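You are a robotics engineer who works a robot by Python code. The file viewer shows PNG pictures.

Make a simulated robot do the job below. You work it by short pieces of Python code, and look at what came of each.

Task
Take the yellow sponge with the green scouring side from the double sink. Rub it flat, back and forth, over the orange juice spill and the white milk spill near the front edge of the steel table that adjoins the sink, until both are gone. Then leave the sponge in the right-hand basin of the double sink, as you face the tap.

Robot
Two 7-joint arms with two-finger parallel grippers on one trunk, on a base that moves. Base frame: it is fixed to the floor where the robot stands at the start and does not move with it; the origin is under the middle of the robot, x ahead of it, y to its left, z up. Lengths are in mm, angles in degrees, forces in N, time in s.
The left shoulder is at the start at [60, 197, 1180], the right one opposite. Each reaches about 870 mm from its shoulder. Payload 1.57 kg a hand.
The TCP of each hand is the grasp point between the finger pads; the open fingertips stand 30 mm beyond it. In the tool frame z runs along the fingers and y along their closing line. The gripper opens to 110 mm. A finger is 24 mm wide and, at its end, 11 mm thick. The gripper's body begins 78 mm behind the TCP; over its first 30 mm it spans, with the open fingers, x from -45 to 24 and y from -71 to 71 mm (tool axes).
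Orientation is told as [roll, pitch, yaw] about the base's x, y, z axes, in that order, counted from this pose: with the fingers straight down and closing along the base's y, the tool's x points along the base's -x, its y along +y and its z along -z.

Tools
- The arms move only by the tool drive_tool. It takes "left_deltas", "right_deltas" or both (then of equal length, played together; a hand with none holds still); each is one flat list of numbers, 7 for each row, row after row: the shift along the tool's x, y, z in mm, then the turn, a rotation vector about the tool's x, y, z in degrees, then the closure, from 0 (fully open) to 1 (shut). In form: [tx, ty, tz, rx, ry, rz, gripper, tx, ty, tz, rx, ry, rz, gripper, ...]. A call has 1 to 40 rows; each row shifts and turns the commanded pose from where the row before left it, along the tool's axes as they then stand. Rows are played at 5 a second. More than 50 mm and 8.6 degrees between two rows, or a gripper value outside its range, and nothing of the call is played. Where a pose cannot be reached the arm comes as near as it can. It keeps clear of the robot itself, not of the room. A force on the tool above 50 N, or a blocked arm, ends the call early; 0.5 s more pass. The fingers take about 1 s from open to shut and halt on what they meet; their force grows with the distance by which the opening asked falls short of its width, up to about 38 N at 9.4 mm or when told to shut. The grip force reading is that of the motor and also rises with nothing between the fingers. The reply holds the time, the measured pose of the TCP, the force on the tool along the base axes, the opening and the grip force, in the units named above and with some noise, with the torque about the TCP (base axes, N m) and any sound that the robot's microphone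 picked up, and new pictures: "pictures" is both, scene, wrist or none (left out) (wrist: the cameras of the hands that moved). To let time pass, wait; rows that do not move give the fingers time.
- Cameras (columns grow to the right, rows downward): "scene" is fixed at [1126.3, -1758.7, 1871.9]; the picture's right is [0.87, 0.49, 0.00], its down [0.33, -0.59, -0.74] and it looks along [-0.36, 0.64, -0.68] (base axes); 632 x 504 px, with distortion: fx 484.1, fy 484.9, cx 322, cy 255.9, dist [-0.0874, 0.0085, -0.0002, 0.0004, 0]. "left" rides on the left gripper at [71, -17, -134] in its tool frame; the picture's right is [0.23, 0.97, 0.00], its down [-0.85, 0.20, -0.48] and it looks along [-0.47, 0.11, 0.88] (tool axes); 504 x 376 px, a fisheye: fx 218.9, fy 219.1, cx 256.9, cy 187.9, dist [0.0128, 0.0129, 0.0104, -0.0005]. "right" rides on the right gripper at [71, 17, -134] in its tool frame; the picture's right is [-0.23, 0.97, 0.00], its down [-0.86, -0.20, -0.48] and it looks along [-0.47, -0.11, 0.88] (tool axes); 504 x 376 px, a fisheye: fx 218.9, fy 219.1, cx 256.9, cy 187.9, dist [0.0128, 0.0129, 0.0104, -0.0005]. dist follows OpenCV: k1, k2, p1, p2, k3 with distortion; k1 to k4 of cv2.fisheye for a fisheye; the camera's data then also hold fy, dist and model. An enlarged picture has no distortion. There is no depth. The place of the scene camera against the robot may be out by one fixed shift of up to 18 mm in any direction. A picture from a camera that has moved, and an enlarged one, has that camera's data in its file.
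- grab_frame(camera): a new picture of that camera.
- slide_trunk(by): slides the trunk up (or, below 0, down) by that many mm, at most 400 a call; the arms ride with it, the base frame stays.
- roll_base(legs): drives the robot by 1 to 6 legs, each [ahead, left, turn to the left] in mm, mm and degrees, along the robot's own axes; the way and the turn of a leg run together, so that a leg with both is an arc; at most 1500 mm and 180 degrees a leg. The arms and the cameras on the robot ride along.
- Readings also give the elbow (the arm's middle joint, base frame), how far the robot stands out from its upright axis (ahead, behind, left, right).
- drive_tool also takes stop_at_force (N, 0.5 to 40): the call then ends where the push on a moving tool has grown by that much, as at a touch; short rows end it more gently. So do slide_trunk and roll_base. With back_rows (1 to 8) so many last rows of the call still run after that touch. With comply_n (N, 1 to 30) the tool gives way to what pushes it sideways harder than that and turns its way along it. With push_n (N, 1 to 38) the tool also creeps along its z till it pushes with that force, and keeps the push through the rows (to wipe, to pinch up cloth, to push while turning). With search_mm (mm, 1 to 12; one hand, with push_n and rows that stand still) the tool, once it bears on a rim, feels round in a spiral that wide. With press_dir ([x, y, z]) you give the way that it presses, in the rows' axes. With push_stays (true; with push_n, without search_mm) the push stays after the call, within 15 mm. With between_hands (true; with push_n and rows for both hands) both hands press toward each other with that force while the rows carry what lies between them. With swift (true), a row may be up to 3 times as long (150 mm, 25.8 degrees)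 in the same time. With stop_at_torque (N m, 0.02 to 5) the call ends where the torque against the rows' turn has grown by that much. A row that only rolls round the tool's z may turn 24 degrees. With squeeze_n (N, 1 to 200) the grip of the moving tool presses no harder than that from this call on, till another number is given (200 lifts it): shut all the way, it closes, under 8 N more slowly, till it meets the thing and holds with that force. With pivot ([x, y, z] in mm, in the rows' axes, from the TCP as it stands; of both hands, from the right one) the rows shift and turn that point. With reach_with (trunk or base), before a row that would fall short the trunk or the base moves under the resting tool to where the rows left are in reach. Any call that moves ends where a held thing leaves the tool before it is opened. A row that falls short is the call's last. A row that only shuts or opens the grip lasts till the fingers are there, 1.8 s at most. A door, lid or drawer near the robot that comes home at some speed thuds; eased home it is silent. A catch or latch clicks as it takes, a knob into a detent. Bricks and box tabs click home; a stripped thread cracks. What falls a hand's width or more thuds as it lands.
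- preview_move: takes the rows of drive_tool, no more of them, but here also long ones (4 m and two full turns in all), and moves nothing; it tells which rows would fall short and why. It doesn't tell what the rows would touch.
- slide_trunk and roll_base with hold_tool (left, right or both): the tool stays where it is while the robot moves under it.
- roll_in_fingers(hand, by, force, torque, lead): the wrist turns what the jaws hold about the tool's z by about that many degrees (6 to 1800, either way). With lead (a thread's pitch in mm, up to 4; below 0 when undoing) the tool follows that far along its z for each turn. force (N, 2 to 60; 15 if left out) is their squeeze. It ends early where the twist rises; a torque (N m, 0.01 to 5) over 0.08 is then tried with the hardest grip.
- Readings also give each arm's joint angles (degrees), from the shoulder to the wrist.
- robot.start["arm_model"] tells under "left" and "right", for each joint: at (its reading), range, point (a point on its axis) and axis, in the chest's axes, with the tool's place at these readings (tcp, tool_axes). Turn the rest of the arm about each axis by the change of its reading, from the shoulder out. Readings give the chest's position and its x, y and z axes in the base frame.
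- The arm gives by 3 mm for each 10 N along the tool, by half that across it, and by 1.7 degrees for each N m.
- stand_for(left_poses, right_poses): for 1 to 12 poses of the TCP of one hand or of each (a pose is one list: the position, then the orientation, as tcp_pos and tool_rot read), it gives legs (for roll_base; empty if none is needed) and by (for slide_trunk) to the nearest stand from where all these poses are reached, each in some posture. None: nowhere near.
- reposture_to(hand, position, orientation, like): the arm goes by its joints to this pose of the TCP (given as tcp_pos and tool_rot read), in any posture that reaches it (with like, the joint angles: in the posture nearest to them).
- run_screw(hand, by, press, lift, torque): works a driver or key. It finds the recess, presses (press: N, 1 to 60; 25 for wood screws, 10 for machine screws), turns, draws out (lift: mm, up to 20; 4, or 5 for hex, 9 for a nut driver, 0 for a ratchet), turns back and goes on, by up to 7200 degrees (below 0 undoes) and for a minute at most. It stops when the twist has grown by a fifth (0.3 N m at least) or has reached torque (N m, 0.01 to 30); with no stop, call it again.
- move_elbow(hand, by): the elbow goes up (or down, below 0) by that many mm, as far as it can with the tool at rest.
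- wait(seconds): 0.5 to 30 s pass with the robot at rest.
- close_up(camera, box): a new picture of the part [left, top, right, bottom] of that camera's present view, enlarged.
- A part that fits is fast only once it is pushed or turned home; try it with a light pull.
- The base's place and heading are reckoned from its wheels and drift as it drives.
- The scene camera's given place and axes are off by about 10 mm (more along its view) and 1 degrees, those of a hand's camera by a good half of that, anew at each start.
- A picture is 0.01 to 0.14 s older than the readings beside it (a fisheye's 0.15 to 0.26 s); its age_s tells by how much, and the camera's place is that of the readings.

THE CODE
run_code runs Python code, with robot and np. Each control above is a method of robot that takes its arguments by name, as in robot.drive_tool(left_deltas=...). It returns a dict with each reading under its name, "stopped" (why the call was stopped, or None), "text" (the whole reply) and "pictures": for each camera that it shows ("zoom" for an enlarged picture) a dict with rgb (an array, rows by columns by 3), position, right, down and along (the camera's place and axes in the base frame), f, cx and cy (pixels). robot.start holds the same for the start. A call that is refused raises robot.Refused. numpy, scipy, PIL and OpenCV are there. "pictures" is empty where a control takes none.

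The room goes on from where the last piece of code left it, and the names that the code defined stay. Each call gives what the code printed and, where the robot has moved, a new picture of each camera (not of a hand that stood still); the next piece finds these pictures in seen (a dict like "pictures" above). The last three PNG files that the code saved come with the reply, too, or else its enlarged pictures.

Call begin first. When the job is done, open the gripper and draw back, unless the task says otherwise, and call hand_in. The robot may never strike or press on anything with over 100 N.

Request:
begin()

```text
The code runs in /workdir/runs/start0.
time: 0.0
left_tcp_pos: [540.2, -0.6, 1109.9]
left_tool_rot: [0.1, 0.2, 0.0]
left_contact_force: [-0.2, -0.5, 0.4]
left_ft_torque: [0.0, 0.0, 0.02]
left_opening: 109.9
left_grip_force: 0.0
left_joint angles: [-22.9, 35.5, -0.8, 71.5, 0.5, 72.9, 22.1]
left_elbow: [251.3, 118.8, 1412.9]
right_tcp_pos: [374.7, -410.7, 1033.5]
right_tool_rot: [0.1, 0.0, 0.0]
right_contact_force: [-0.4, -0.2, -0.4]
right_ft_torque: [0.01, 0.04, -0.03]
right_opening: 110.2
right_grip_force: 0.0
right_joint angles: [37.6, 17.5, 3.8, 115.7, -1.5, 46.7, -32.9]
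right_elbow: [163.1, -270.9, 1466.3]
trunk travel left (down, up): [-675.0, 315.0]
robot x, y, heading: [-2.3, -0.2, -0.1]
stands out: [587.0, 290.0, 283.0, 482.0]
chest position: [1.9, -2.2, 1179.4]
chest axes: [[1.0, 0.0, -0.0021], [0.0, 1.0, 0.0015], [0.0021, -0.0015, 1.0]]
at 0 s; pictures: scene, right, left
```

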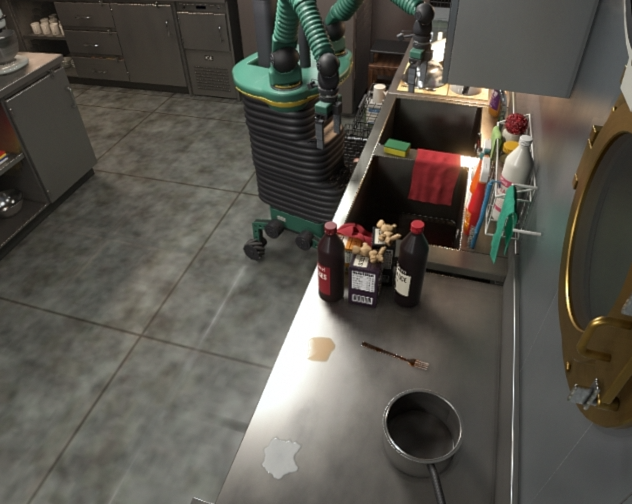

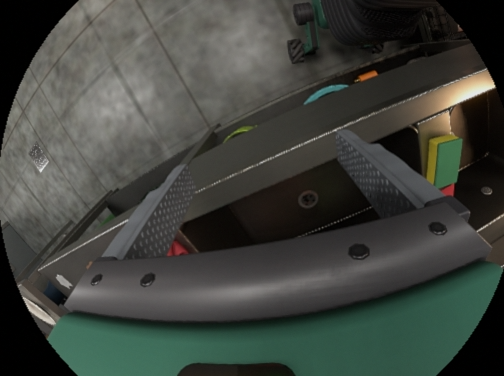

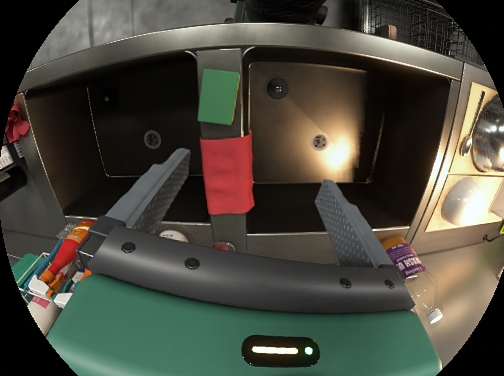

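```python
print(robot.start.keys())
for k,v in robot.start['pictures'].items():
    print(k,{a:b for a,b in v.items() if a!='rgb'})
print(robot.start['arm_model'])
z1=robot.close_up(camera='scene',box=[330,80,550,290])
z2=robot.close_up(camera='scene',box=[220,280,500,504])
z3=robot.close_up(camera='left',box=[170,40,290,160])
print({a:b for a,b in z1['pictures']['zoom'].items() if a!='rgb'})
```

```text
dict_keys(['stopped', 'text', 'time', 'left_tcp_pos', 'left_tool_rot', 'left_contact_force', 'left_ft_torque', 'left_opening', 'left_grip_force', 'left_joint angles', 'left_elbow', 'right_tcp_pos', 'right_tool_rot', 'right_contact_force', 'right_ft_torque', 'right_opening', 'right_grip_force', 'right_joint angles', 'right_elbow', 'trunk travel left (down, up)', 'robot x, y, heading', 'stands out', 'chest position', 'chest axes', 'pictures', 'arm_model'])
scene {'position': array([ 1126.3, -1758.7,  1871.9]), 'right': array([0.8726, 0.4885, 0.    ]), 'down': array([ 0.3303, -0.59  , -0.7368]), 'along': array([-0.3599,  0.6429, -0.6762]), 'f': 484.1, 'cx': 322.0, 'cy': 255.9, 'fy': 484.9, 'dist': array([-0.0874,  0.0085, -0.0002,  0.0004,  0.    ]), 'model': 'radial', 'age_s': 0.122}
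right {'position': array([ 303. , -393.6, 1169. ]), 'right': array([0.2269, 0.974 , 0.0011]), 'down': array([ 0.8563, -0.2   ,  0.4761]), 'along': array([ 0.4638, -0.107 , -0.8794]), 'f': 218.9, 'cx': 256.9, 'cy': 187.9, 'fy': 219.1, 'dist': array([ 0.0128,  0.0129,  0.0104, -0.0005]), 'model': 'fisheye', 'age_s': 0.186}
left {'position': array([ 467.5,  -16.5, 1243.6]), 'right': array([-2.268e-01,  9.739e-01, -6.000e-04]), 'down': array([0.8559, 0.1997, 0.4771]), 'along': array([ 0.4648,  0.1077, -0.8789]), 'f': 218.9, 'cx': 256.9, 'cy': 187.9, 'fy': 219.1, 'dist': array([ 0.0128,  0.0129,  0.0104, -0.0005]), 'model': 'fisheye', 'age_s': 0.185}
{'left': {'at': [-22.92, 35.47, -0.81, 71.53, 0.49, 72.93, 22.12], 'range': [[-129.0, 129.0], [-18.0, 155.0], [-147.0, 147.0], [2.0, 147.0], [-164.0, 164.0], [-115.0, 115.0], [-172.0, 172.0]], 'point': [[57.7, 198.8, -99.2], [57.5, 198.9, 0.8], [107.1, 178.0, 76.8], [249.8, 118.3, 233.7], [347.0, 78.5, 239.0], [533.5, 2.6, 177.9], [533.8, 2.5, 107.9]], 'axis': [[-0.0021, 0.0015, 1.0], [0.3894, 0.9211, -0.0005], [-0.5328, 0.2248, -0.8159], [0.3787, 0.9255, 0.0077], [-0.8866, 0.3604, 0.29], [0.3765, 0.9264, -0.0005], [-0.0032, 0.0019, 1.0]], 'slides': [False, False, False, False, False, False, False], 'tcp': [534.3, 2.2, -65.0], 'tool_axes': [[-1.0, -0.0001, -0.0032], [-0.0001, 1.0, -0.0019], [0.0032, -0.0019, -1.0]]}, 'right': {'at': [37.63, 17.51, 3.83, 115.74, -1.52, 46.73, -32.95], 'range': [[-129.0, 129.0], [-18.0, 155.0], [-147.0, 147.0], [2.0, 147.0], [-164.0, 164.0], [-115.0, 115.0], [-172.0, 172.0]], 'point': [[57.7, -195.6, -98.6], [57.5, -195.4, 1.4], [79.5, -212.4, 90.3], [159.0, -270.8, 287.3], [239.6, -324.1, 245.6], [368.7, -407.6, 102.0], [368.9, -407.7, 32.0]], 'axis': [[0.0021, -0.0015, -1.0], [0.6105, 0.792, 0.0001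], [0.2362, -0.1822, 0.9545], [0.5587, 0.8291, 0.0201], [0.6136, -0.397, -0.6826], [0.5437, 0.8393, 0.0007], [0.0037, -0.0015, -1.0]], 'slides': [False, False, False, False, False, False, False], 'tcp': [369.6, -408.0, -141.0], 'tool_axes': [[-1.0, -0.0001, -0.0037], [-0.0001, 1.0, -0.0015], [0.0037, -0.0015, -1.0]]}}
{'position': array([ 1126.3, -1758.7,  1871.9]), 'right': array([0.8726, 0.4885, 0.    ]), 'down': array([ 0.3303, -0.59  , -0.7368]), 'along': array([-0.3599,  0.6429, -0.6762]), 'f': 1130.3, 'cx': 31.9, 'cy': 423.0, 'age_s': 0.122}
at 0 s; pictures: 002_zoom.png, 003_zoom.png, 004_zoom.png
```

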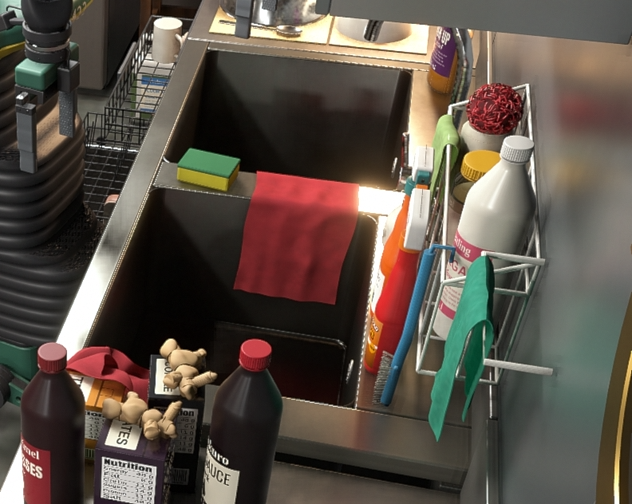

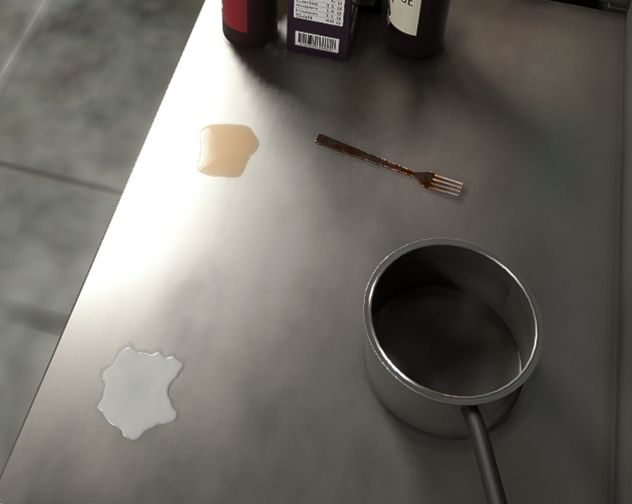

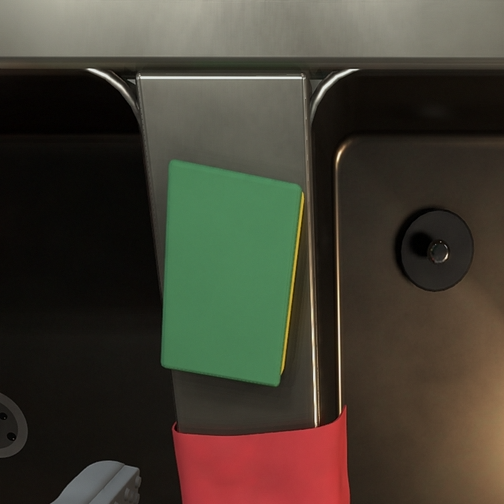

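```python
import cv2
from PIL import Image
from scipy.spatial.transform import Rotation as Rot
np.set_printoptions(precision=1,suppress=True,linewidth=150)
def ray(p,u,v):
    K=np.array([[p['f'],0,p['cx']],[0,p.get('fy',p['f']),p['cy']],[0,0,1.]])
    pt=np.array([[[u,v]]],float)
    m=p.get('model')
    if m=='fisheye':
        q=cv2.fisheye.undistortPoints(pt,K,np.array(p['dist'],float))[0,0]
    elif m=='radial':
        q=cv2.undistortPoints(pt,K,np.array(p['dist'],float))[0,0]
    else:
        q=np.array([(u-K[0,2])/K[0,0],(v-K[1,2])/K[1,1]])
    d=q[0]*np.array(p['right'])+q[1]*np.array(p['down'])+np.array(p['along'])
    return np.array(p['position'],float),d/np.linalg.norm(d)
def onz(p,u,v,z):
    o,d=ray(p,u,v); return o+d*(z-o[2])/d[2]
def tri(*obs):
    A=np.zeros((3,3));b=np.zeros(3);rs=[]
    for p,u,v in obs:
        o,d=ray(p,u,v);M=np.eye(3)-np.outer(d,d);A+=M;b+=M@o;rs.append((o,M))
    x=np.linalg.solve(A,b)
    return x,[round(float(np.linalg.norm(M@(x-o))),1) for o,M in rs]
def proj(p,X):
    X=np.atleast_2d(np.array(X,float))-np.array(p['position'])
    c=np.stack([X@np.array(p['right']),X@np.array(p['down']),X@np.array(p['along'])],1)
    K=np.array([[p['f'],0,p['cx']],[0,p.get('fy',p['f']),p['cy']],[0,0,1.]])
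    m=p.get('model')
    if m=='fisheye':
        return cv2.fisheye.projectPoints(c[None],np.zeros(3),np.zeros(3),K,np.array(p['dist'],float))[0][0]
    D=np.array(p['dist'],float) if m=='radial' else np.zeros(5)
    return cv2.projectPoints(c,np.zeros(3),np.zeros(3),K,D)[0][:,0]
S0=robot.start['pictures']['scene'];L0=robot.start['pictures']['left'];R0=robot.start['pictures']['right']
Z1=z1['pictures']['zoom'];Z2=z2['pictures']['zoom'];Z3=z3['pictures']['zoom']
z4=robot.close_up(camera='right',box=[400,105,490,205]);Z4=z4['pictures']['zoom']
z5=robot.close_up(camera='scene',box=[370,125,430,175]);Z5=z5['pictures']['zoom']
z6=robot.close_up(camera='left',box=[130,190,330,290]);Z6=z6['pictures']['zoom']
```

```text
at 0 s; pictures: 005_zoom.png, 006_zoom.png, 007_zoom.png
```

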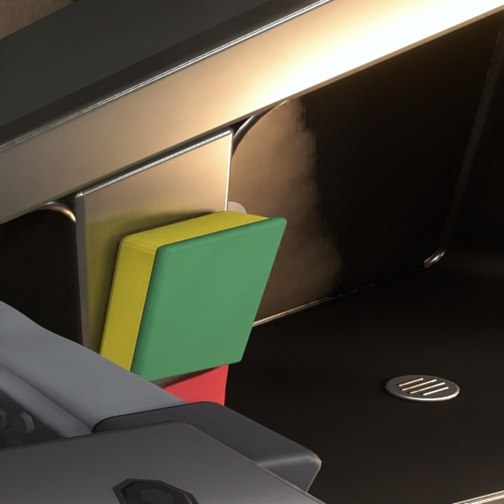

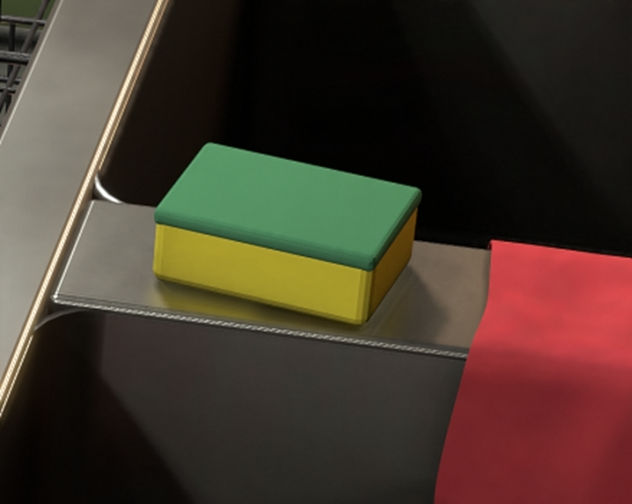

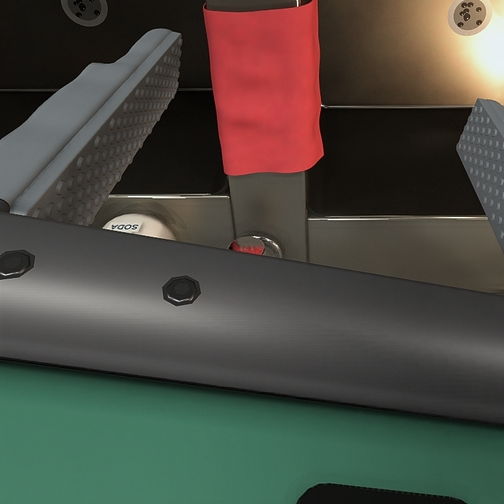

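```python
c3=dict(A=(170,160),B=(302,186),C=(279,387),D=(162,366))
c4=dict(A=(157,247),B=(287,219),C=(242,361),D=(133,378))
c5=dict(A=(155,208),B=(207,143),C=(422,189),D=(372,260))
for k in 'ABCD':
    print(k,tri((Z3,*c3[k]),(Z4,*c4[k])),tri((Z3,*c3[k]),(Z5,*c5[k])),tri((Z3,*c3[k]),(Z4,*c4[k]),(Z5,*c5[k])))
print('div -y',tri((Z3,137,76),(Z4,77,195)),tri((Z3,137,76),(Z5,55,300)))
print('div +y',tri((Z3,305,76),(Z4,231,131)),tri((Z3,305,76),(Z5,92,201)))
print('A bottom',tri((Z4,121,238),(Z5,155,275)))
print('drain R',tri((L0,152,139),(R0,308,199)))
print('drain L',tri((L0,320,142),(R0,486,190)))
```

```text
A (array([ 457.8, -101.8,  869.7]), [11.0, 11.0]) (array([ 478.2, -102. ,  871.6]), [10.7, 10.7]) (array([467.9, -95.2, 864.3]), [11.8, 17.7, 17.8])
B (array([454.1, -41.8, 876.4]), [11.2, 11.2]) (array([475.1, -42.5, 871.4]), [11.2, 11.2]) (array([464.8, -34. , 866.6]), [12.6, 18.3, 18.0])
C (array([544.4, -36.6, 879.5]), [9.6, 9.6]) (array([567.8, -36.4, 869.2]), [12.5, 12.5]) (array([559.3, -27.2, 865.9]), [14.4, 16.6, 17.6])
D (array([548.1, -95.5, 873.5]), [10.6, 10.6]) (array([570.7, -97.2, 868.4]), [12.0, 12.0]) (array([561.9, -88.3, 863. ]), [14.1, 16.9, 17.5])
div -y (array([ 427.2, -128. ,  837.2]), [11.6, 11.6]) (array([ 448.3, -129.3,  834.9]), [10.9, 10.9])
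div +y (array([408.8, -51.5, 840.8]), [12.5, 12.5]) (array([430.5, -52.6, 837.9]), [10.6, 10.6])
A bottom (array([470. , -53.9, 805.4]), [6.6, 6.6])
drain R (array([ 709.8, -317.1,  569.6]), [11.4, 11.4])
drain L (array([566.6, 106. , 873.7]), [23.4, 23.4])
at 0 s; pictures: none, as the robot has not moved
```

```python
for z in (830,850,870):
    print('z',z)
    for n,(u,v) in dict(oj=(321,349),milk=(281,457),edge1=(316,270),edge2=(220,500),fork1=(362,344),fork2=(428,367),bot1=(331,297),carton=(364,304),bot2=(407,302),potfront=(385,450),sinkNearFront=(330,235),sinkNearBack=(505,278),sinkFar=(388,94),tabback=(502,285),tabback2=(498,500)).items():
        print('  ',n,onz(S0,u,v,z))
im=Image.fromarray(S0['rgb']).resize((1264,1008),Image.LANCZOS);im.save('s.png')
z7=robot.close_up(camera='scene',box=[200,150,420,330])
z8=robot.close_up(camera='scene',box=[300,0,560,200])
```

```text
z 830
   oj [  746.7 -1086.    830. ]
   milk [  813.9 -1387.    830. ]
   edge1 [ 587.  -833.2  830. ]
   edge2 [  753.8 -1530.4   830. ]
   fork1 [  834.1 -1018.5   830. ]
   fork2 [ 1014.5 -1002.5   830. ]
   bot1 [ 681.1 -909.7  830. ]
   carton [ 777.  -887.4  830. ]
   bot2 [ 882.5 -819.8  830. ]
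   potfront [ 1008.6 -1259.6   830. ]
   sinkNearFront [ 544.7 -665.1  830. ]
   sinkNearBack [1110.7 -581.3  830. ]
   sinkFar [270.3 458.2 830. ]
   tabback [1109.8 -615.8  830. ]
   tabback2 [ 1264.7 -1248.7   830. ]
z 850
   oj [  754.  -1098.9   850. ]
   milk [  819.9 -1394.1   850. ]
   edge1 [ 597.3 -851.   850. ]
   edge2 [  761.  -1534.7   850. ]
   fork1 [  839.7 -1032.7   850. ]
   fork2 [ 1016.7 -1017.    850. ]
   bot1 [ 689.6 -926.   850. ]
   carton [ 783.7 -904.1  850. ]
   bot2 [ 887.2 -837.9  850. ]
   potfront [ 1010.9 -1269.2   850. ]
   sinkNearFront [ 555.9 -686.1  850. ]
   sinkNearBack [1111.  -603.9  850. ]
   sinkFar [286.7 415.6 850. ]
   tabback [1110.1 -637.7  850. ]
   tabback2 [ 1262.  -1258.5   850. ]
z 870
   oj [  761.3 -1111.8   870. ]
   milk [  825.9 -1401.2   870. ]
   edge1 [ 607.7 -868.7  870. ]
   edge2 [  768.1 -1539.1   870. ]
   fork1 [  845.3 -1046.9   870. ]
   fork2 [ 1018.8 -1031.5   870. ]
   bot1 [ 698.2 -942.3  870. ]
   carton [ 790.4 -920.8  870. ]
   bot2 [ 891.9 -855.9  870. ]
   potfront [ 1013.1 -1278.8   870. ]
   sinkNearFront [ 567.1 -707.1  870. ]
   sinkNearBack [1111.3 -626.5  870. ]
   sinkFar [303.2 373.1 870. ]
   tabback [1110.5 -659.7  870. ]
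   tabback2 [ 1259.4 -1268.3   870. ]
at 0 s; pictures: s.png
```

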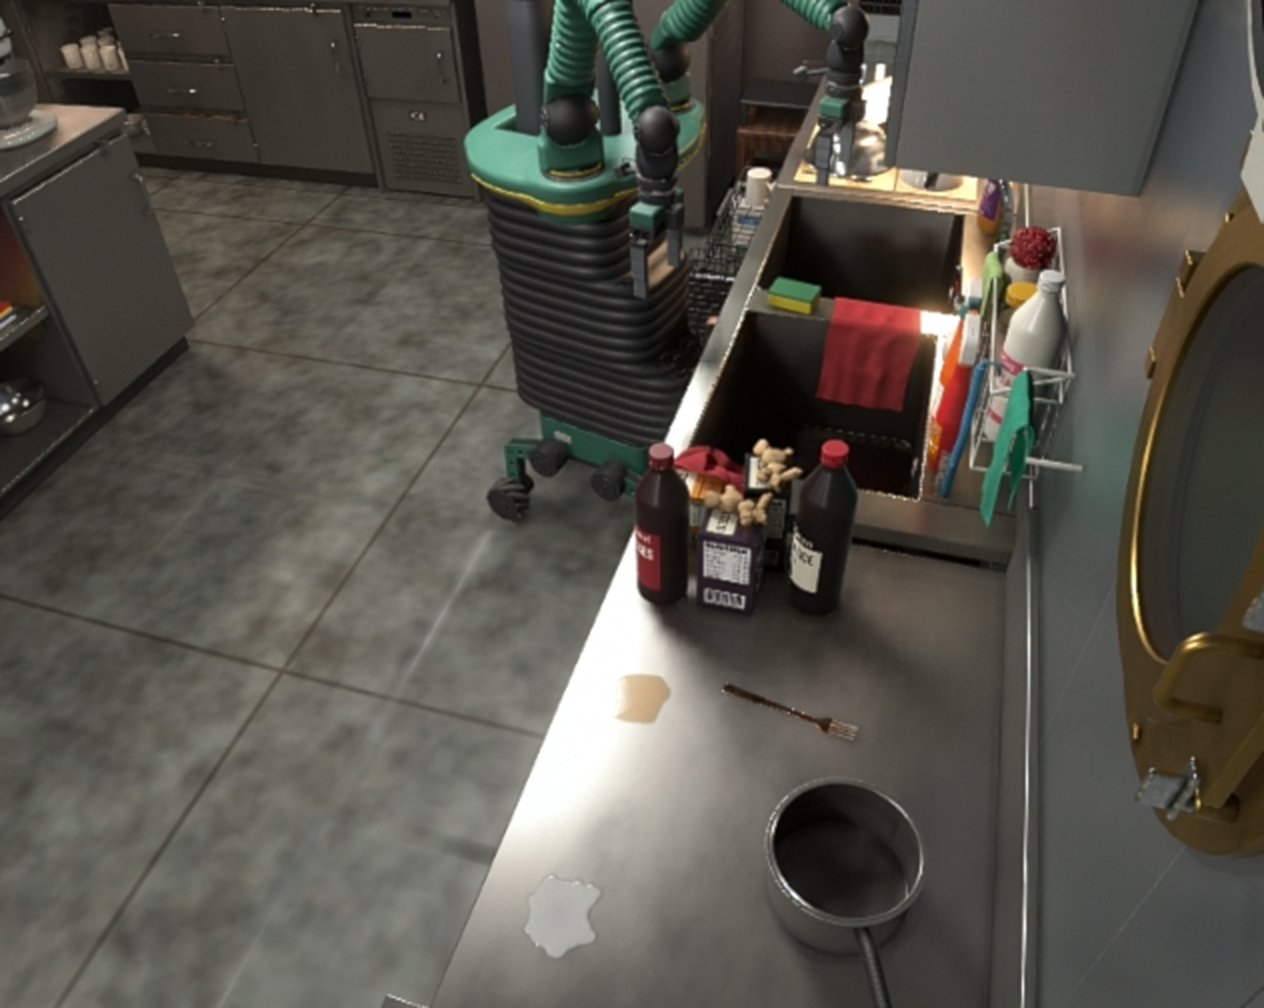

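```python
ang=np.radians(13.5); N=np.array([np.cos(ang),np.sin(ang),0]); T=np.array([-np.sin(ang),np.cos(ang),0])
def onplane(p,u,v,n,c):
    o,d=ray(p,u,v); return o+d*(c-o@n)/(d@n)
for wall in (940,970):
    b=onplane(S0,570,96,N,wall); f=onz(S0,448,82,b[2]); print(b,f,f@N,f@T,b@T)
print('bottle top',onplane(S0,331,226,N,455),onplane(S0,417,224,N,668))
R00=np.diag([-1.,1,-1])
def Rof(rpy): return Rot.from_euler('xyz',rpy,degrees=True).as_matrix()@R00
def rpyof(R): return Rot.from_matrix(R@R00.T).as_euler('xyz',degrees=True)
last={'r':robot.start}
grip={'left':0.0,'right':0.0}
def pose(h):
    r=last['r']; return np.array(r[h+'_tcp_pos'],float),Rof(r[h+'_tool_rot'])
def rows_to(p0,R0,p1,R1,g,step=35,astep=6.5,nmin=1):
    rv=Rot.from_matrix(R0.T@R1).as_rotvec()
    n=max(nmin,int(np.ceil(np.linalg.norm(p1-p0)/step)),int(np.ceil(np.degrees(np.linalg.norm(rv))/astep)))
    out=[];R=R0.copy();dR=Rot.from_rotvec(rv/n).as_matrix()
    for i in range(n):
        out+=list(R.T@((p1-p0)/n))+list(np.degrees(rv/n))+[g]
        R=R@dR
    return [float(x) for x in out]
def plan(h,wps,g=None,**kw):
    p,R=pose(h);g=grip[h] if g is None else g;out=[]
    for w in wps:
        p1=np.array(w[0],float);R1=R if w[1] is None else Rof(w[1])
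        out+=rows_to(p,R,p1,R1,g,**kw);p,R=p1,R1
    return out
def show(r,h=None):
    for hh in ([h] if h else ['left','right']):
        print(hh,'pos',np.array(r[hh+'_tcp_pos']),'rot',np.array(r[hh+'_tool_rot']),'F',np.array(r[hh+'_contact_force']),'tq',r[hh+'_ft_torque'],'open',r[hh+'_opening'],'gf',r[hh+'_grip_force'],'elb',np.array(r[hh+'_elbow']))
    print('t',r['time'],'stopped',r['stopped'],'base',r['robot x, y, heading'],'chest',r['chest position'])
    for l in r['text'].split('\n'):
        if 'sound' in l.lower() or 'heard' in l.lower(): print(l)
def go(h,wps,g=None,step=35,astep=6.5,**kw):
    rows=plan(h,wps,g,step=step,astep=astep)
    if g is not None: grip[h]=g
    r=robot.drive_tool(**{h+'_deltas':rows},**kw);last['r']=r;show(r,h);return r
print(robot.preview_move(left_deltas=plan('left',[([340,260,1190],[0,0,13.5])]))['text'])
print(robot.preview_move(right_deltas=plan('right',[([420,-300,1080],[0,0,3]),([510,-70,1050],[0,0,3]),([510,-70,880],[0,0,3])]))['text'])
```

```text
[1115.5 -619.7 1432.8] [ 857.5 -694.5 1432.8] 671.6811883558909 -875.522858226919 -863.0237533405857
[1114.2 -485.9 1381.3] [ 825.9 -569.5 1381.3] 670.1612550614225 -746.5957944693172 -732.6283953927865
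bottle top [ 693.8 -940.9 1122.6] [  970.8 -1182.4  1407. ]
every row is in reach
right hand would fall short: row 12, 13, 14, 15, 16, 17 (row 12: the arm would meet the other arm; short by 23.0 mm and 0.0 degrees; the last pose is in reach with the trunk moved by 100.0 mm; with reach_with the robot looks for a place from which the rows are in reach)
at 0 s; pictures: scene
```

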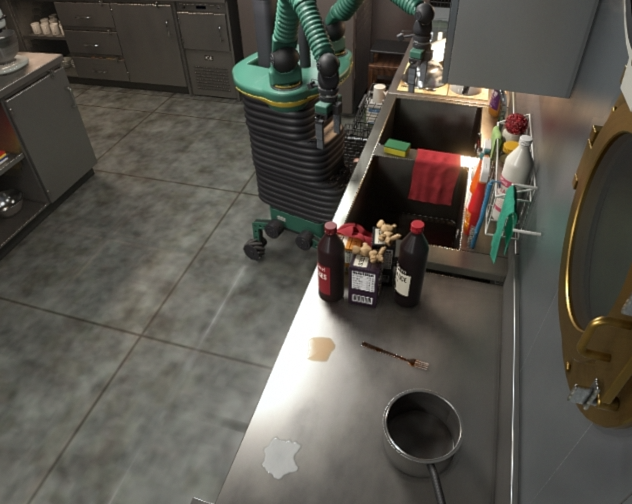

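```python
r=go('left',[([340,260,1190],[0,0,13.5])])
print(robot.preview_move(right_deltas=plan('right',[([420,-300,1080],[0,0,3]),([510,-70,1050],[0,0,3]),([510,-70,880],[0,0,3])]))['text'])
r=go('right',[([440,-250,1060],[0,0,3])])
robot.wait(seconds=0.5)
V=[]
def snap(cam='right'):
    g=robot.grab_frame(camera=cam); return g['pictures'][cam]
V.append((snap(),pose('right')))
```

```text
left pos [ 336.   261.6 1192.6] rot [ 0.1 -0.2 13.4] F [-0.4 -0.1  0.6] tq [0.02, 0.02, 0.0] open 109.9 gf 0.1 elb [  32.4  207.8 1491.2]
t 3.1 stopped None base [-2.3, -0.2, -0.1] chest [1.3, -0.5, 1179.3]
every row is in reach
right pos [ 437.3 -249.1 1061.3] rot [-0.2  0.   3. ] F [-0.8 -0.1  0.2] tq [-0.01, 0.0, -0.01] open 110.2 gf 0.2 elb [ 174.2 -225.4 1468.2]
t 5.5 stopped None base [-2.3, -0.2, -0.1] chest [1.8, 0.8, 1178.3]
at 6 s; pictures: scene, right, left
```

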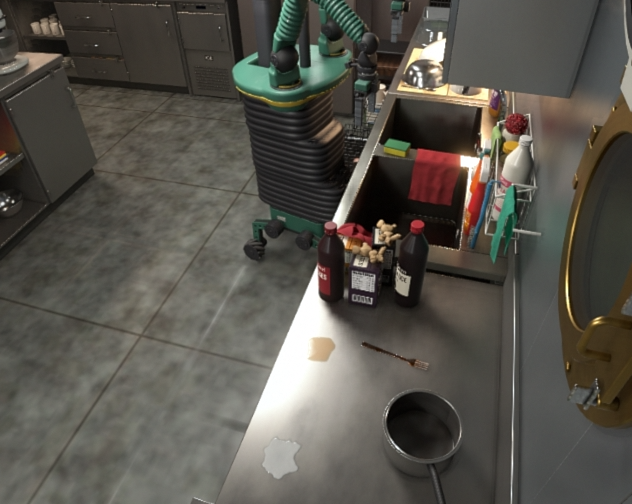

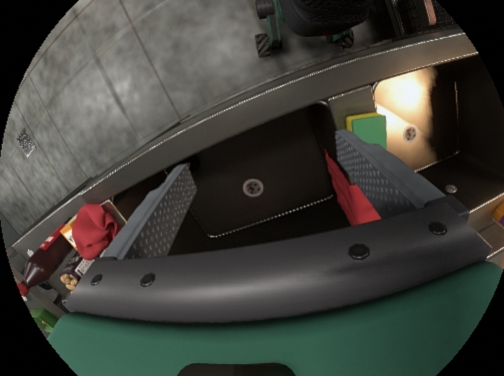

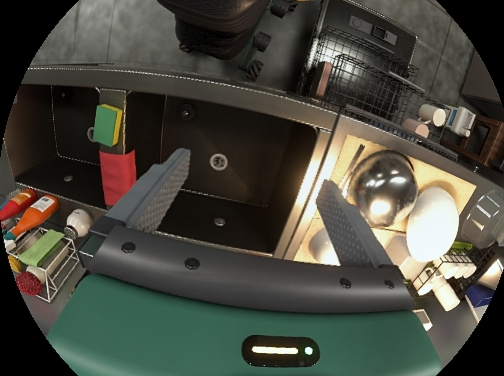

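```python
SP=np.array([510,-70,868.])
def zoom_at(cam,X,half=50):
    p=snap(cam); u,v=proj(p,X)[0]
    W,H=p['rgb'].shape[1],p['rgb'].shape[0]
    box=[int(max(0,u-half)),int(max(0,v-half)),int(min(W,u+half)),int(min(H,v+half))]
    z=robot.close_up(camera=cam,box=box)
    return p,z['pictures']['zoom']
V=[]
for P,o in [([490,-140,1030],[0,0,3]),([560,-70,1000],[0,0,-25]),([520,-10,1020],[0,0,35]),([470,-60,980],[0,0,3]),([515,-68,950],[0,0,3])]:
    r=go('right',[(P,o)])
    r=robot.wait(seconds=0.6);last['r']=r
    p,z=zoom_at('right',SP,65)
    V.append((p,z,pose('right')))
W=np.hstack([cv2.resize(v[1]['rgb'],(400,400)) for v in V[:3]]);W2=np.hstack([cv2.resize(v[1]['rgb'],(400,400)) for v in V[3:]+V[-1:]])
Image.fromarray(np.vstack([W,W2])).save('m.png')
print([v[1]['rgb'].shape for v in V])
```

```text
right pos [ 490.1 -140.1 1030.7] rot [-0.1 -0.1  2.9] F [-0.1  0.5  0.3] tq [0.0, 0.0, 0.02] open 110.2 gf 0.1 elb [ 229.9 -196.8 1442. ]
t 7.4 stopped None base [-2.2, -0.2, -0.1] chest [1.8, 1.3, 1178.3]
right pos [560.5 -71.9 998.7] rot [  0.1   0.2 -25.2] F [-0.6  0.2 -0.8] tq [-0.03, 0.01, -0.05] open 110.2 gf 0.0 elb [ 292.8 -153.1 1384.1]
t 9.6 stopped None base [-2.2, -0.2, -0.1] chest [1.5, 1.1, 1179.8]
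right pos [ 520.9   -8.8 1021.2] rot [-0.1  0.1 35. ] F [ 0.1 -0.3 -0.5] tq [0.0, 0.0, 0.01] open 110.2 gf 0.1 elb [ 278.4 -150.5 1401.9]
t 12.8 stopped None base [-2.3, -0.2, -0.1] chest [1.7, 1.3, 1179.8]
right pos [469.6 -60.5 979.7] rot [ 0.4 -0.1  2.9] F [0.3 0.4 0.2] tq [0.01, -0.05, 0.01] open 110.2 gf 0.1 elb [ 250.9 -167.  1422.8]
t 14.8 stopped None base [-2.3, -0.2, -0.1] chest [1.3, 0.7, 1179.6]
right pos [515.5 -67.6 948.3] rot [0.1 0.6 3.2] F [-0.3 -0.4 -0.1] tq [0.01, -0.02, -0.01] open 110.2 gf 0.1 elb [ 288.9 -163.3 1391. ]
t 16.3 stopped None base [-2.2, -0.2, -0.1] chest [3.1, -0.6, 1179.1]
[(504, 504, 3), (504, 504, 3), (504, 504, 3), (504, 504, 3), (504, 504, 3)]
at 17 s; pictures: scene, right, m.png
```

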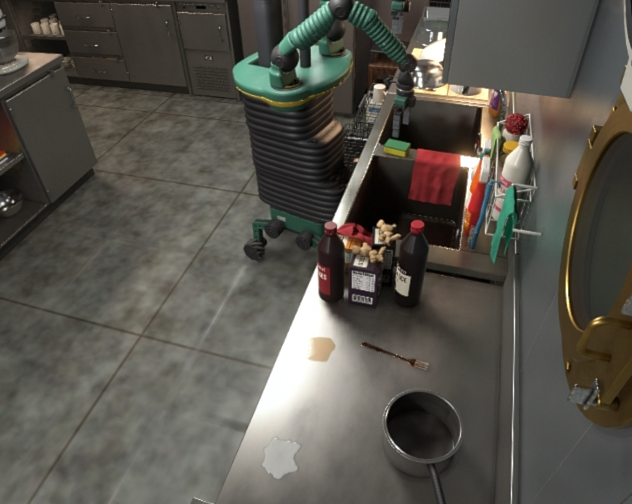

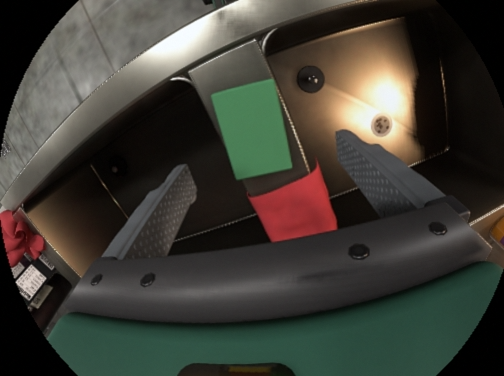

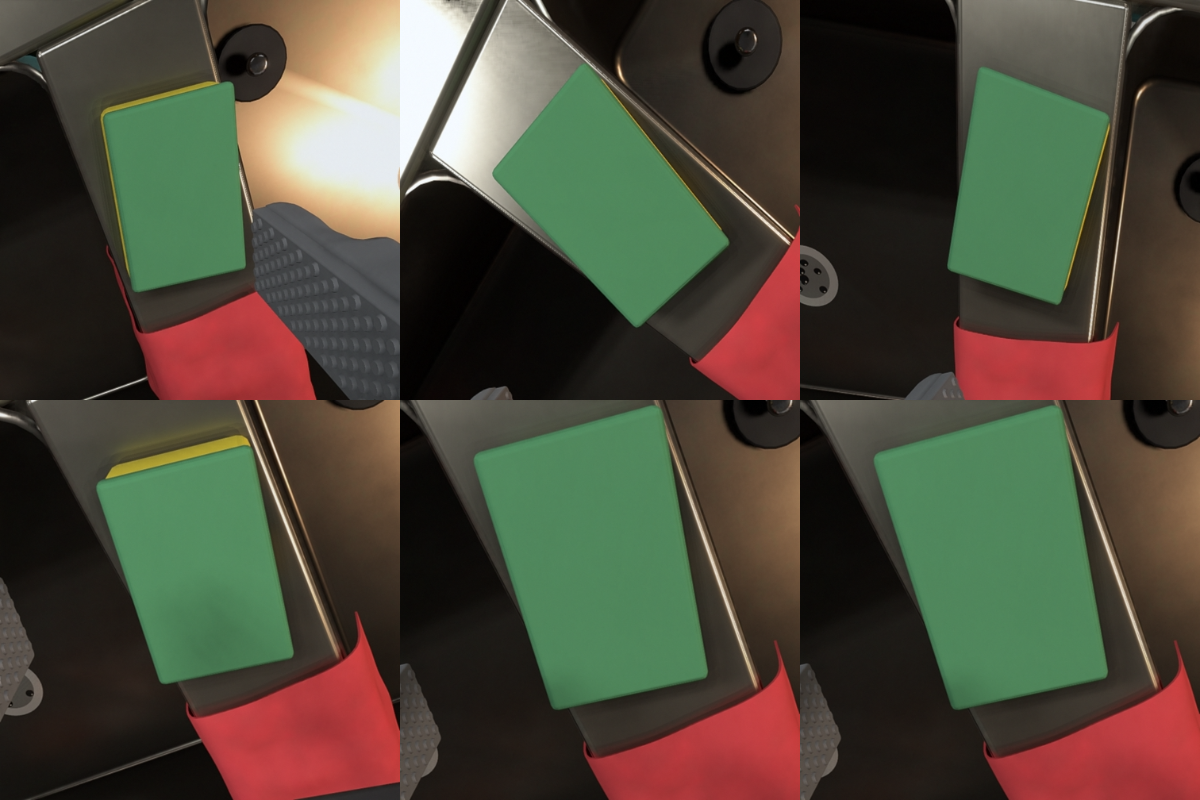

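```python
from scipy.optimize import least_squares
def green_quad(rgb):
    hsv=cv2.cvtColor(rgb,cv2.COLOR_RGB2HSV)
    m=((hsv[...,0]>55)&(hsv[...,0]<80)&(hsv[...,1]>70)&(hsv[...,2]>50)).astype(np.uint8)
    cs,_=cv2.findContours(m,cv2.RETR_EXTERNAL,cv2.CHAIN_APPROX_NONE);c=max(cs,key=cv2.contourArea)
    q=cv2.approxPolyDP(c,0.04*cv2.arcLength(c,True),True)[:,0].astype(float);c=c[:,0].astype(float)
    assert len(q)==4,len(q)
    L=[]
    for i in range(4):
        a,b=q[i],q[(i+1)%4];d=(b-a);l=np.linalg.norm(d);d/=l;n=np.array([-d[1],d[0]])
        s=(c-a)@d;e=(c-a)@n;pts=c[(s>.15*l)&(s<.85*l)&(abs(e)<10)]
        mu=pts.mean(0);vv=np.linalg.svd(pts-mu)[2][1];L.append((vv,vv@mu))
    return np.array([np.linalg.solve(np.array([L[i-1][0],L[i][0]]),np.array([L[i-1][1],L[i][1]])) for i in range(4)])
C0=np.array([[468,-95,864],[465,-34,866],[559,-27,866],[562,-88,863.]])
obs=[]
for p,z,(tp,tR) in V:
    q=green_quad(z['rgb']);pr=proj(z,C0)
    q=np.array([q[np.argmin(np.linalg.norm(q-x,axis=1))] for x in pr]);obs.append((z,q,tp,tR))
def corr(p,tR,x):
    dR=tR@Rot.from_rotvec(np.radians(x[3:6])).as_matrix()@tR.T
    o=dict(p);o['position']=np.array(p['position'])+tR@x[:3]
    for k in('right','down','along'):o[k]=dR@np.array(p[k])
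    return o
def rect(y):
    cx,cy,cz,a,l,w=y;a=np.radians(a);u=np.array([np.cos(a),np.sin(a),0]);v=np.array([-np.sin(a),np.cos(a),0]);c=np.array([cx,cy,cz])
    return np.array([c-u*l/2-v*w/2,c-u*l/2+v*w/2,c+u*l/2+v*w/2,c+u*l/2-v*w/2])
def res(x):
    out=[]
    for z,q,tp,tR in obs: out+=list(((proj(corr(z,tR,x[:6]),rect(x[6:]))-q)/3).ravel())
    return np.array(out+list(x[:3]/4)+list(x[3:6]/0.5))
s=least_squares(res,np.r_[np.zeros(6),513,-61,865,3,92,60]);print(np.round(s.x,2).tolist());print(s.fun*3)
print(np.sqrt(np.diag(np.linalg.inv(s.jac.T@s.jac))))
for i in range(4):print(tri(*[(z,*q[i]) for z,q,_,_ in obs]))
XR=s.x[:6]
```

```text
[-10.85, -7.48, -0.39, 0.34, -0.29, 0.38, 506.9, -76.85, 871.73, 3.15, 94.44, 61.5]
[ 0.2  0.8  1.1  0.2 -1.   0.  -0.  -0.2 -1.5 -0.5 -0.3 -0.4 -0.4 -0.  -0.4 -1.4  0.3 -0.9  1.6 -0.1  1.1  0.8  0.2  0.1 -1.  -1.2 -0.1 -1.9 -0.3
 -0.5 -0.3 -0.1  0.6  2.  -0.8  2.3 -0.5  0.6  0.9  1.  -8.1 -5.6 -0.3  2.  -1.7  2.3]
[1.6 1.5 4.  0.3 0.3 0.3 0.8 0.7 4.2 0.3 0.7 0.6]
(array([ 449.8, -103. ,  866.8]), [2.3, 6.5, 8.2, 1.1, 0.8])
(array([446. , -40.9, 868. ]), [1.9, 6.6, 8.6, 1.0, 1.1])
(array([540.9, -34.9, 869. ]), [2.1, 6.9, 8.8, 0.8, 0.6])
(array([545.6, -97.2, 866.6]), [2.3, 6.6, 8.4, 0.9, 0.4])
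at 17 s; pictures: none, as the robot has not moved
```

```python
p=snap();tp,tR=pose('right')
sc=3;im=cv2.resize(p['rgb'],None,fx=sc,fy=sc,interpolation=cv2.INTER_CUBIC)
for x,col in((np.zeros(6),(255,0,0)),(XR,(0,255,255))):
    pc=corr(p,tR,x)
    for sy in(-55,55):
        pts=np.array([[12,sy,-20],[12,sy,0],[12,sy,30],[-12,sy,30],[-12,sy,0],[-12,sy,-20]])
        uv=(proj(pc,tp+pts@tR.T)+.5)*sc
        cv2.polylines(im,[uv.astype(np.int32)],False,col,1)
Image.fromarray(im[200:850,250:1400]).save('m.png')
```

```text
at 17 s; pictures: m.png
```

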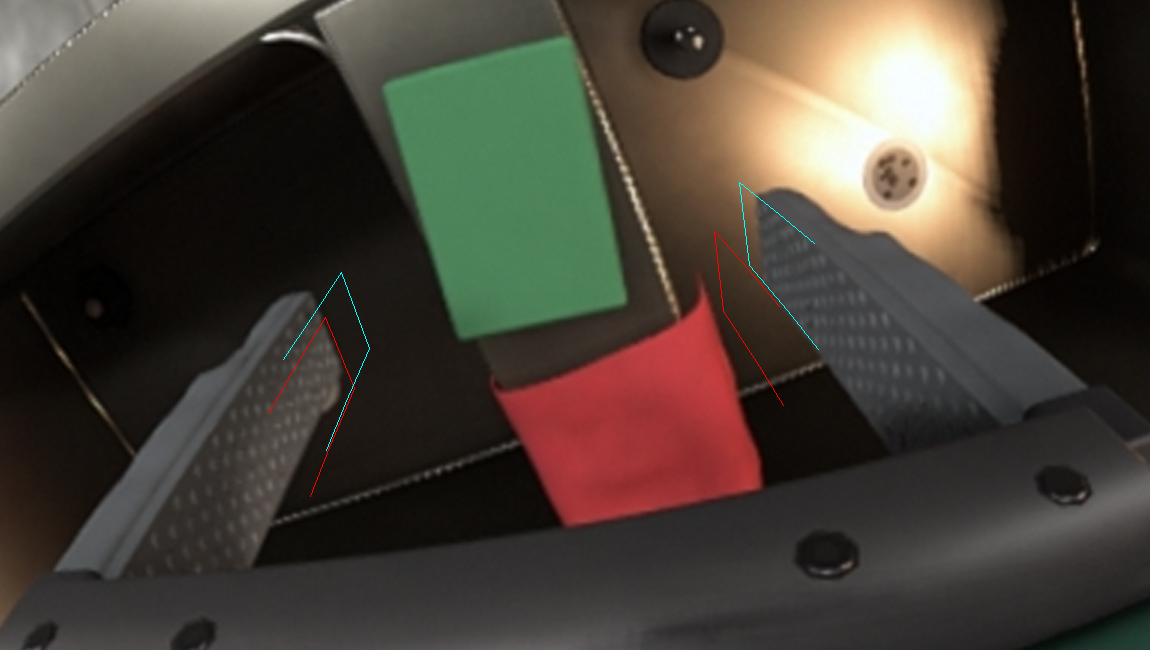

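```python
SP=np.array([507,-77,868.])
for P,o in [([500,-150,990],[25,0,3]),([500,-10,990],[-25,0,3]),([470,-77,990],[0,-25,3]),([560,-77,990],[0,12,3])]:
    rows=plan('right',[(P,o)])
    t=robot.preview_move(right_deltas=rows)['text'];print(t)
    if 'every row' not in t: continue
    r=go('right',[(P,o)])
    r=robot.wait(seconds=0.6);last['r']=r
    p,z=zoom_at('right',SP,70)
    V.append((p,z,pose('right')))
Image.fromarray(np.hstack([cv2.resize(v[1]['rgb'],(380,380)) for v in V[5:]])).save('m.png')
```

```text
every row is in reach
right pos [ 499.5 -152.2  989.6] rot [25.  -0.3  2.6] F [ 0.  -0.5  0.7] tq [0.02, -0.02, -0.01] open 110.2 gf 0.1 elb [ 256.  -292.4 1403.9]
t 18.2 stopped None base [-2.3, -0.1, -0.1] chest [2.3, -0.4, 1179.1]
every row is in reach
right pos [497.2  -6.4 992.1] rot [-25.1  -0.2   3.1] F [-0.8  0.3  0.1] tq [-0.02, -0.01, -0.03] open 110.2 gf 0.0 elb [ 277.4  -73.5 1369.6]
t 21.3 stopped None base [-2.3, -0.2, -0.1] chest [1.9, 1.1, 1178.4]
every row is in reach
right pos [471.5 -78.9 989.9] rot [  0.2 -24.8   2.9] F [ 0.1 -0.6  0.3] tq [0.0, 0.01, 0.02] open 110.2 gf 0.1 elb [ 190.1 -149.1 1459.7]
t 23.6 stopped None base [-2.3, -0.2, -0.1] chest [0.5, -0.1, 1178.7]
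every row is in reach
right pos [560.1 -76.7 990.2] rot [ 0.2 12.1  3.2] F [-0.4 -0.2  0. ] tq [0.0, 0.01, 0.02] open 110.2 gf 0.1 elb [ 335.1 -186.  1328.6]
t 25.8 stopped None base [-2.3, -0.2, -0.1] chest [4.9, 1.4, 1180.4]
at 26 s; pictures: scene, right, m.png
```

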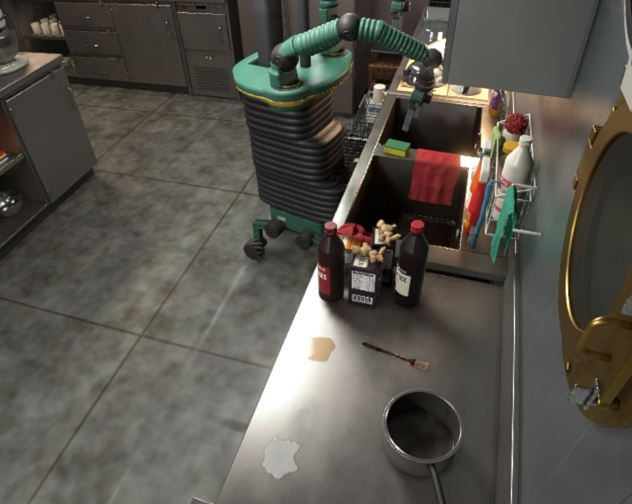

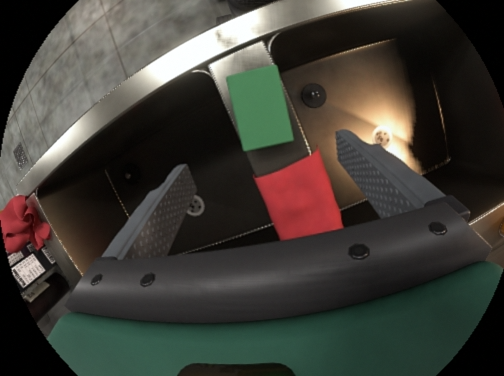

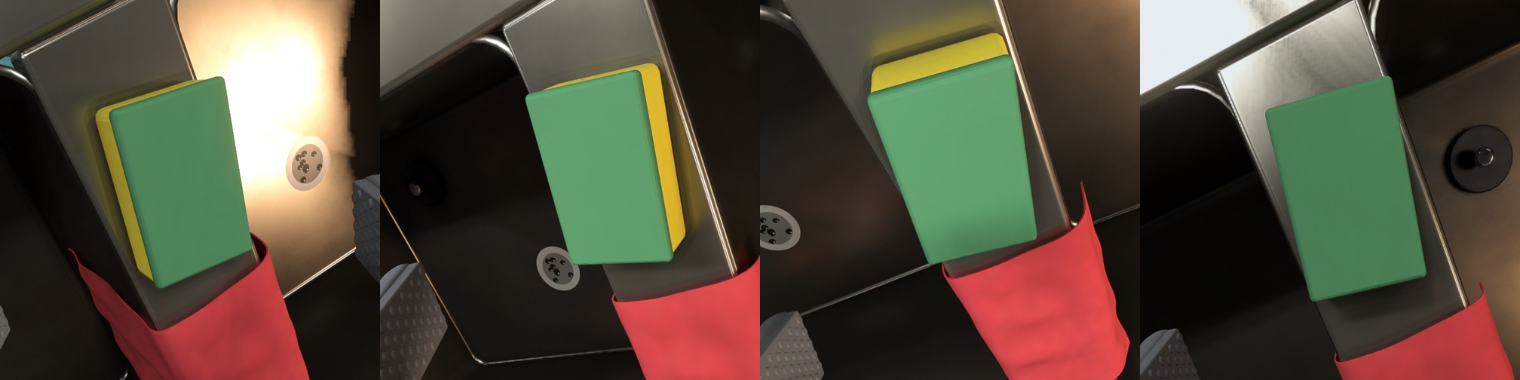

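```python
C0=rect(s.x[6:])
obs=[]
for p,z,(tp,tR) in V:
    q=green_quad(z['rgb']);pr=proj(corr(z,tR,XR),C0)
    q=np.array([q[np.argmin(np.linalg.norm(q-x,axis=1))] for x in pr]);obs.append((z,q,tp,tR))
s=least_squares(res,s.x);print(np.round(s.x,2).tolist());print(s.fun*3)
print(np.sqrt(np.diag(np.linalg.inv(s.jac.T@s.jac))))
XR=s.x[:6]
k=504/380
cz=[corr(z,tR,XR) for z,q,tp,tR in obs]
print('div corner -y',tri((cz[5],22*k,55*k),(cz[8],(1219-1140)*k,70*k),(cz[6],(504-380)*k,30*k),(cz[0],40*504/400,54*504/400)))
print('bottom A', tri((cz[5],96*k,110*k),(cz[7],(872-760)*k,68*k)))
print('bottom B', tri((cz[6],(657-380)*k,63*k),(cz[7],(1002-760)*k,33*k)))
print('drain R',tri((cz[6],(558-380)*k,268*k),(cz[7],(777-760)*k,228*k),(corr(V[8][0],V[8][2][1],XR),195,205)))
print('drain L',tri((cz[5],307*k,166*k),(corr(V[8][0],V[8][2][1],XR),381,137)))
```

```text
[-11.38, -7.12, 16.38, 0.43, -0.14, 0.41, 507.22, -76.98, 853.21, 3.18, 95.09, 62.07]
[-1.   1.   0.5  0.1 -1.1  0.4 -0.7  0.4 -0.3  1.   1.   0.9  0.8  0.7  0.5 -0.3  1.   0.2  2.6  0.8  2.2  1.7  1.   1.  -1.5 -2.  -0.2 -2.9 -0.
 -1.  -0.5 -0.4  0.5  2.6 -0.9  2.6 -0.2  0.6  0.9  1.3 -1.  -2.2  2.8 -3.5 -1.6 -0.5 -1.2 -1.4 -0.7  1.7 -3.4  1.1 -2.2  0.4 -0.2  0.6  3.9 -0.6
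  2.9 -0.3  0.8 -2.1  1.  -2.  -2.7 -0.6 -2.4 -0.7 -1.9  0.3 -0.5 -0.2 -8.5 -5.3 12.3  2.6 -0.8  2.5]
[1.5 1.5 1.4 0.3 0.3 0.2 0.8 0.7 0.7 0.3 0.6 0.5]
div corner -y (array([ 430.5, -135.4,  818.5]), [0.8, 0.8, 0.1, 0.5])
bottom A (array([ 461.8, -108.7,  828.3]), [0.4, 0.4])
bottom B (array([459.9, -49. , 823.8]), [1.0, 1.0])
drain R (array([ 713.7, -314.7,  555.8]), [2.3, 1.7, 1.8])
drain L (array([602.5, 226.2, 565.6]), [0.2, 0.2])
at 26 s; pictures: none, as the robot has not moved
```

```python
r=go('right',[([507.2,-77,935],[0,0,3.2])])
r=robot.drive_tool(right_deltas=[0,0,0,0,0,0,1]*3);last['r']=r;grip['right']=1.0;show(r,'right')
r=go('right',[([507.2,-77,912],[0,0,3.2])],step=10,stop_at_force=3)
if not r['stopped']:
    r=go('right',[([507.2,-77,876],[0,0,3.2])],step=2,stop_at_force=2)
print(r['text'])
z=robot.close_up(camera='scene',box=[365,105,435,175])
```

```text
right pos [507.8 -76.9 934.6] rot [-0.2 -0.3  3.1] F [-0.9  0.4 -0.1] tq [0.0, 0.01, 0.01] open 110.2 gf 0.1 elb [ 297.8 -192.  1383.6]
t 27.3 stopped None base [-2.3, -0.2, -0.1] chest [1.9, 1.1, 1179.3]
right pos [507.9 -75.5 935.1] rot [-0.1  0.   3.3] F [ 0.1  0.1 -1.2] tq [0.03, 0.01, -0.01] open 0.0 gf 29.5 elb [ 300.9 -189.3 1379.2]
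t 28.9 stopped None base [-2.3, -0.2, -0.1] chest [2.2, 1.0, 1179.3]
right pos [506.9 -77.3 910.2] rot [-0.1  0.   3.3] F [ 0.  -0.6  0.1] tq [-0.02, 0.02, -0.01] open 0.0 gf 29.5 elb [ 306.4 -187.4 1366.7]
t 30.3 stopped None base [-2.3, -0.2, -0.1] chest [2.3, 1.0, 1179.3]
right pos [506.3 -78.1 883.9] rot [ 0.1 -0.4  2.7] F [ 0.2 -0.5  1.1] tq [-0.01, -0.02, 0.02] open 0.0 gf 29.5 elb [ 319.5 -183.1 1355.3]
t 34.2 stopped stopped in row 17 (right hand): the force on the tool changed by as much as was asked; the commanded pose now lies on the row's line, as far along as the tool got base [-2.3, -0.2, -0.1] chest [2.2, 1.0, 1179.3]
time: 34.2
left_tcp_pos: [336.6, 262.2, 1191.7]
left_tool_rot: [0.0, -0.2, 13.4]
left_contact_force: [-0.3, -0.1, -0.1]
left_ft_torque: [0.0, -0.03, 0.0]
left_opening: 109.9
left_grip_force: 0.1
left_joint angles: [-4.1, -11.7, -14.9, 118.0, -3.2, 73.0, 3.8]
left_elbow: [29.8, 208.4, 1490.0]
right_tcp_pos: [506.3, -78.1, 883.9]
right_tool_rot: [0.1, -0.4, 2.7]
right_contact_force: [0.2, -0.5, 1.1]
right_ft_torque: [-0.01, -0.02, 0.02]
right_opening: 0.0
right_grip_force: 29.5
right_joint angles: [0.1, 49.7, 19.9, 97.6, -25.7, 36.8, 31.5]
right_elbow: [319.5, -183.1, 1355.3]
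right joints allow a turn about the tool's z of: [170.0, -230.0]
trunk travel left (down, up): [-675.0, 315.0]
robot x, y, heading: [-2.3, -0.2, -0.1]
stands out: [562.0, 289.0, 335.0, 265.0]
chest position: [2.2, 1.0, 1179.3]
chest axes: [[1.0, 0.0, -0.0018], [0.0, 1.0, -0.0004], [0.0018, 0.0004, 1.0]]
stopped in row 17 (right hand): the force on the tool changed by as much as was asked; the commanded pose now lies on the row's line, as far along as the tool got
at 34 s; pictures: scene, right, 066_zoom.png
```

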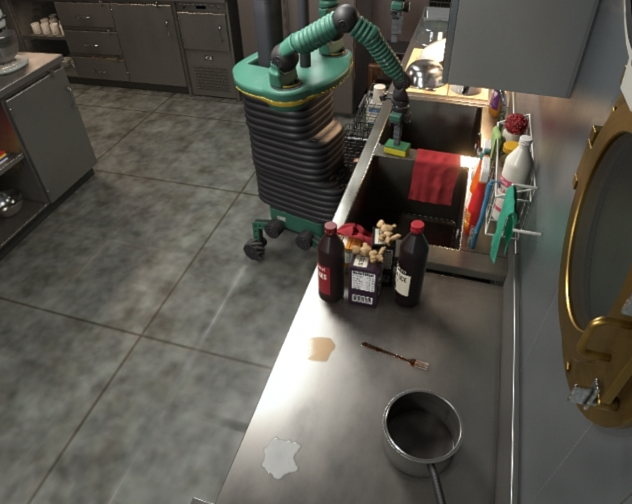

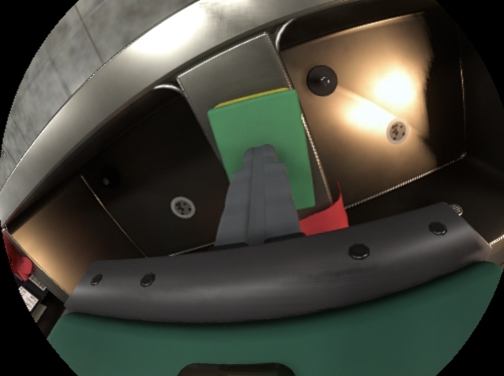

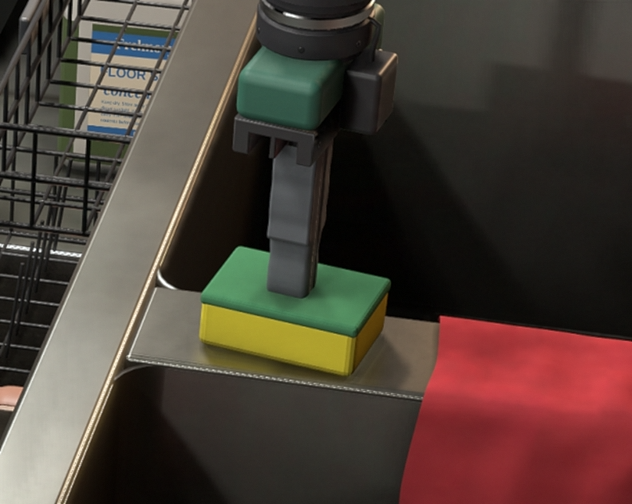

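```python
r=go('right',[([507.2,-77,905],[0,0,3.2])],step=10)
r=robot.drive_tool(right_deltas=[0,0,0,0,0,0,0.15]*3);last['r']=r;grip['right']=0.15;show(r,'right')
r=go('right',[([507.2,-77,861],[0,0,3.2])],step=5,stop_at_force=4)
r=robot.wait(seconds=0.5);last['r']=r;show(r,'right')
z=robot.close_up(camera='scene',box=[365,105,435,175])
```

```text
right pos [507.2 -78.3 905.1] rot [0.3 0.3 3.2] F [ 0.2 -0.9 -0.7] tq [-0.01, 0.01, 0.0] open 0.0 gf 29.5 elb [ 312.6 -188.7 1364.6]
t 35.2 stopped None base [-2.3, -0.2, -0.1] chest [2.0, 1.1, 1179.3]
right pos [508.2 -76.8 904.5] rot [0.2 0.6 3.1] F [-0.2  0.2 -0.1] tq [-0.01, 0.01, 0.02] open 93.6 gf 0.0 elb [ 312.6 -188.7 1364.6]
t 36.8 stopped None base [-2.3, -0.2, -0.1] chest [2.2, 1.0, 1179.3]
right pos [508.4 -77.2 861.1] rot [ 0.1 -0.2  3.1] F [-0.3  1.  -0.1] tq [-0.05, -0.02, 0.0] open 93.6 gf 0.1 elb [ 326.9 -179.1 1340.5]
t 39.1 stopped None base [-2.3, -0.2, -0.1] chest [2.4, 1.1, 1179.3]
right pos [508.5 -77.5 861.2] rot [ 0.3 -0.4  3.1] F [ 0.8  0.3 -0.3] tq [0.02, -0.02, 0.0] open 93.6 gf 0.1 elb [ 327.4 -180.2 1342.8]
t 39.6 stopped None base [-2.3, -0.2, -0.1] chest [2.3, 1.1, 1179.3]
at 40 s; pictures: scene, right, 072_zoom.png
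```

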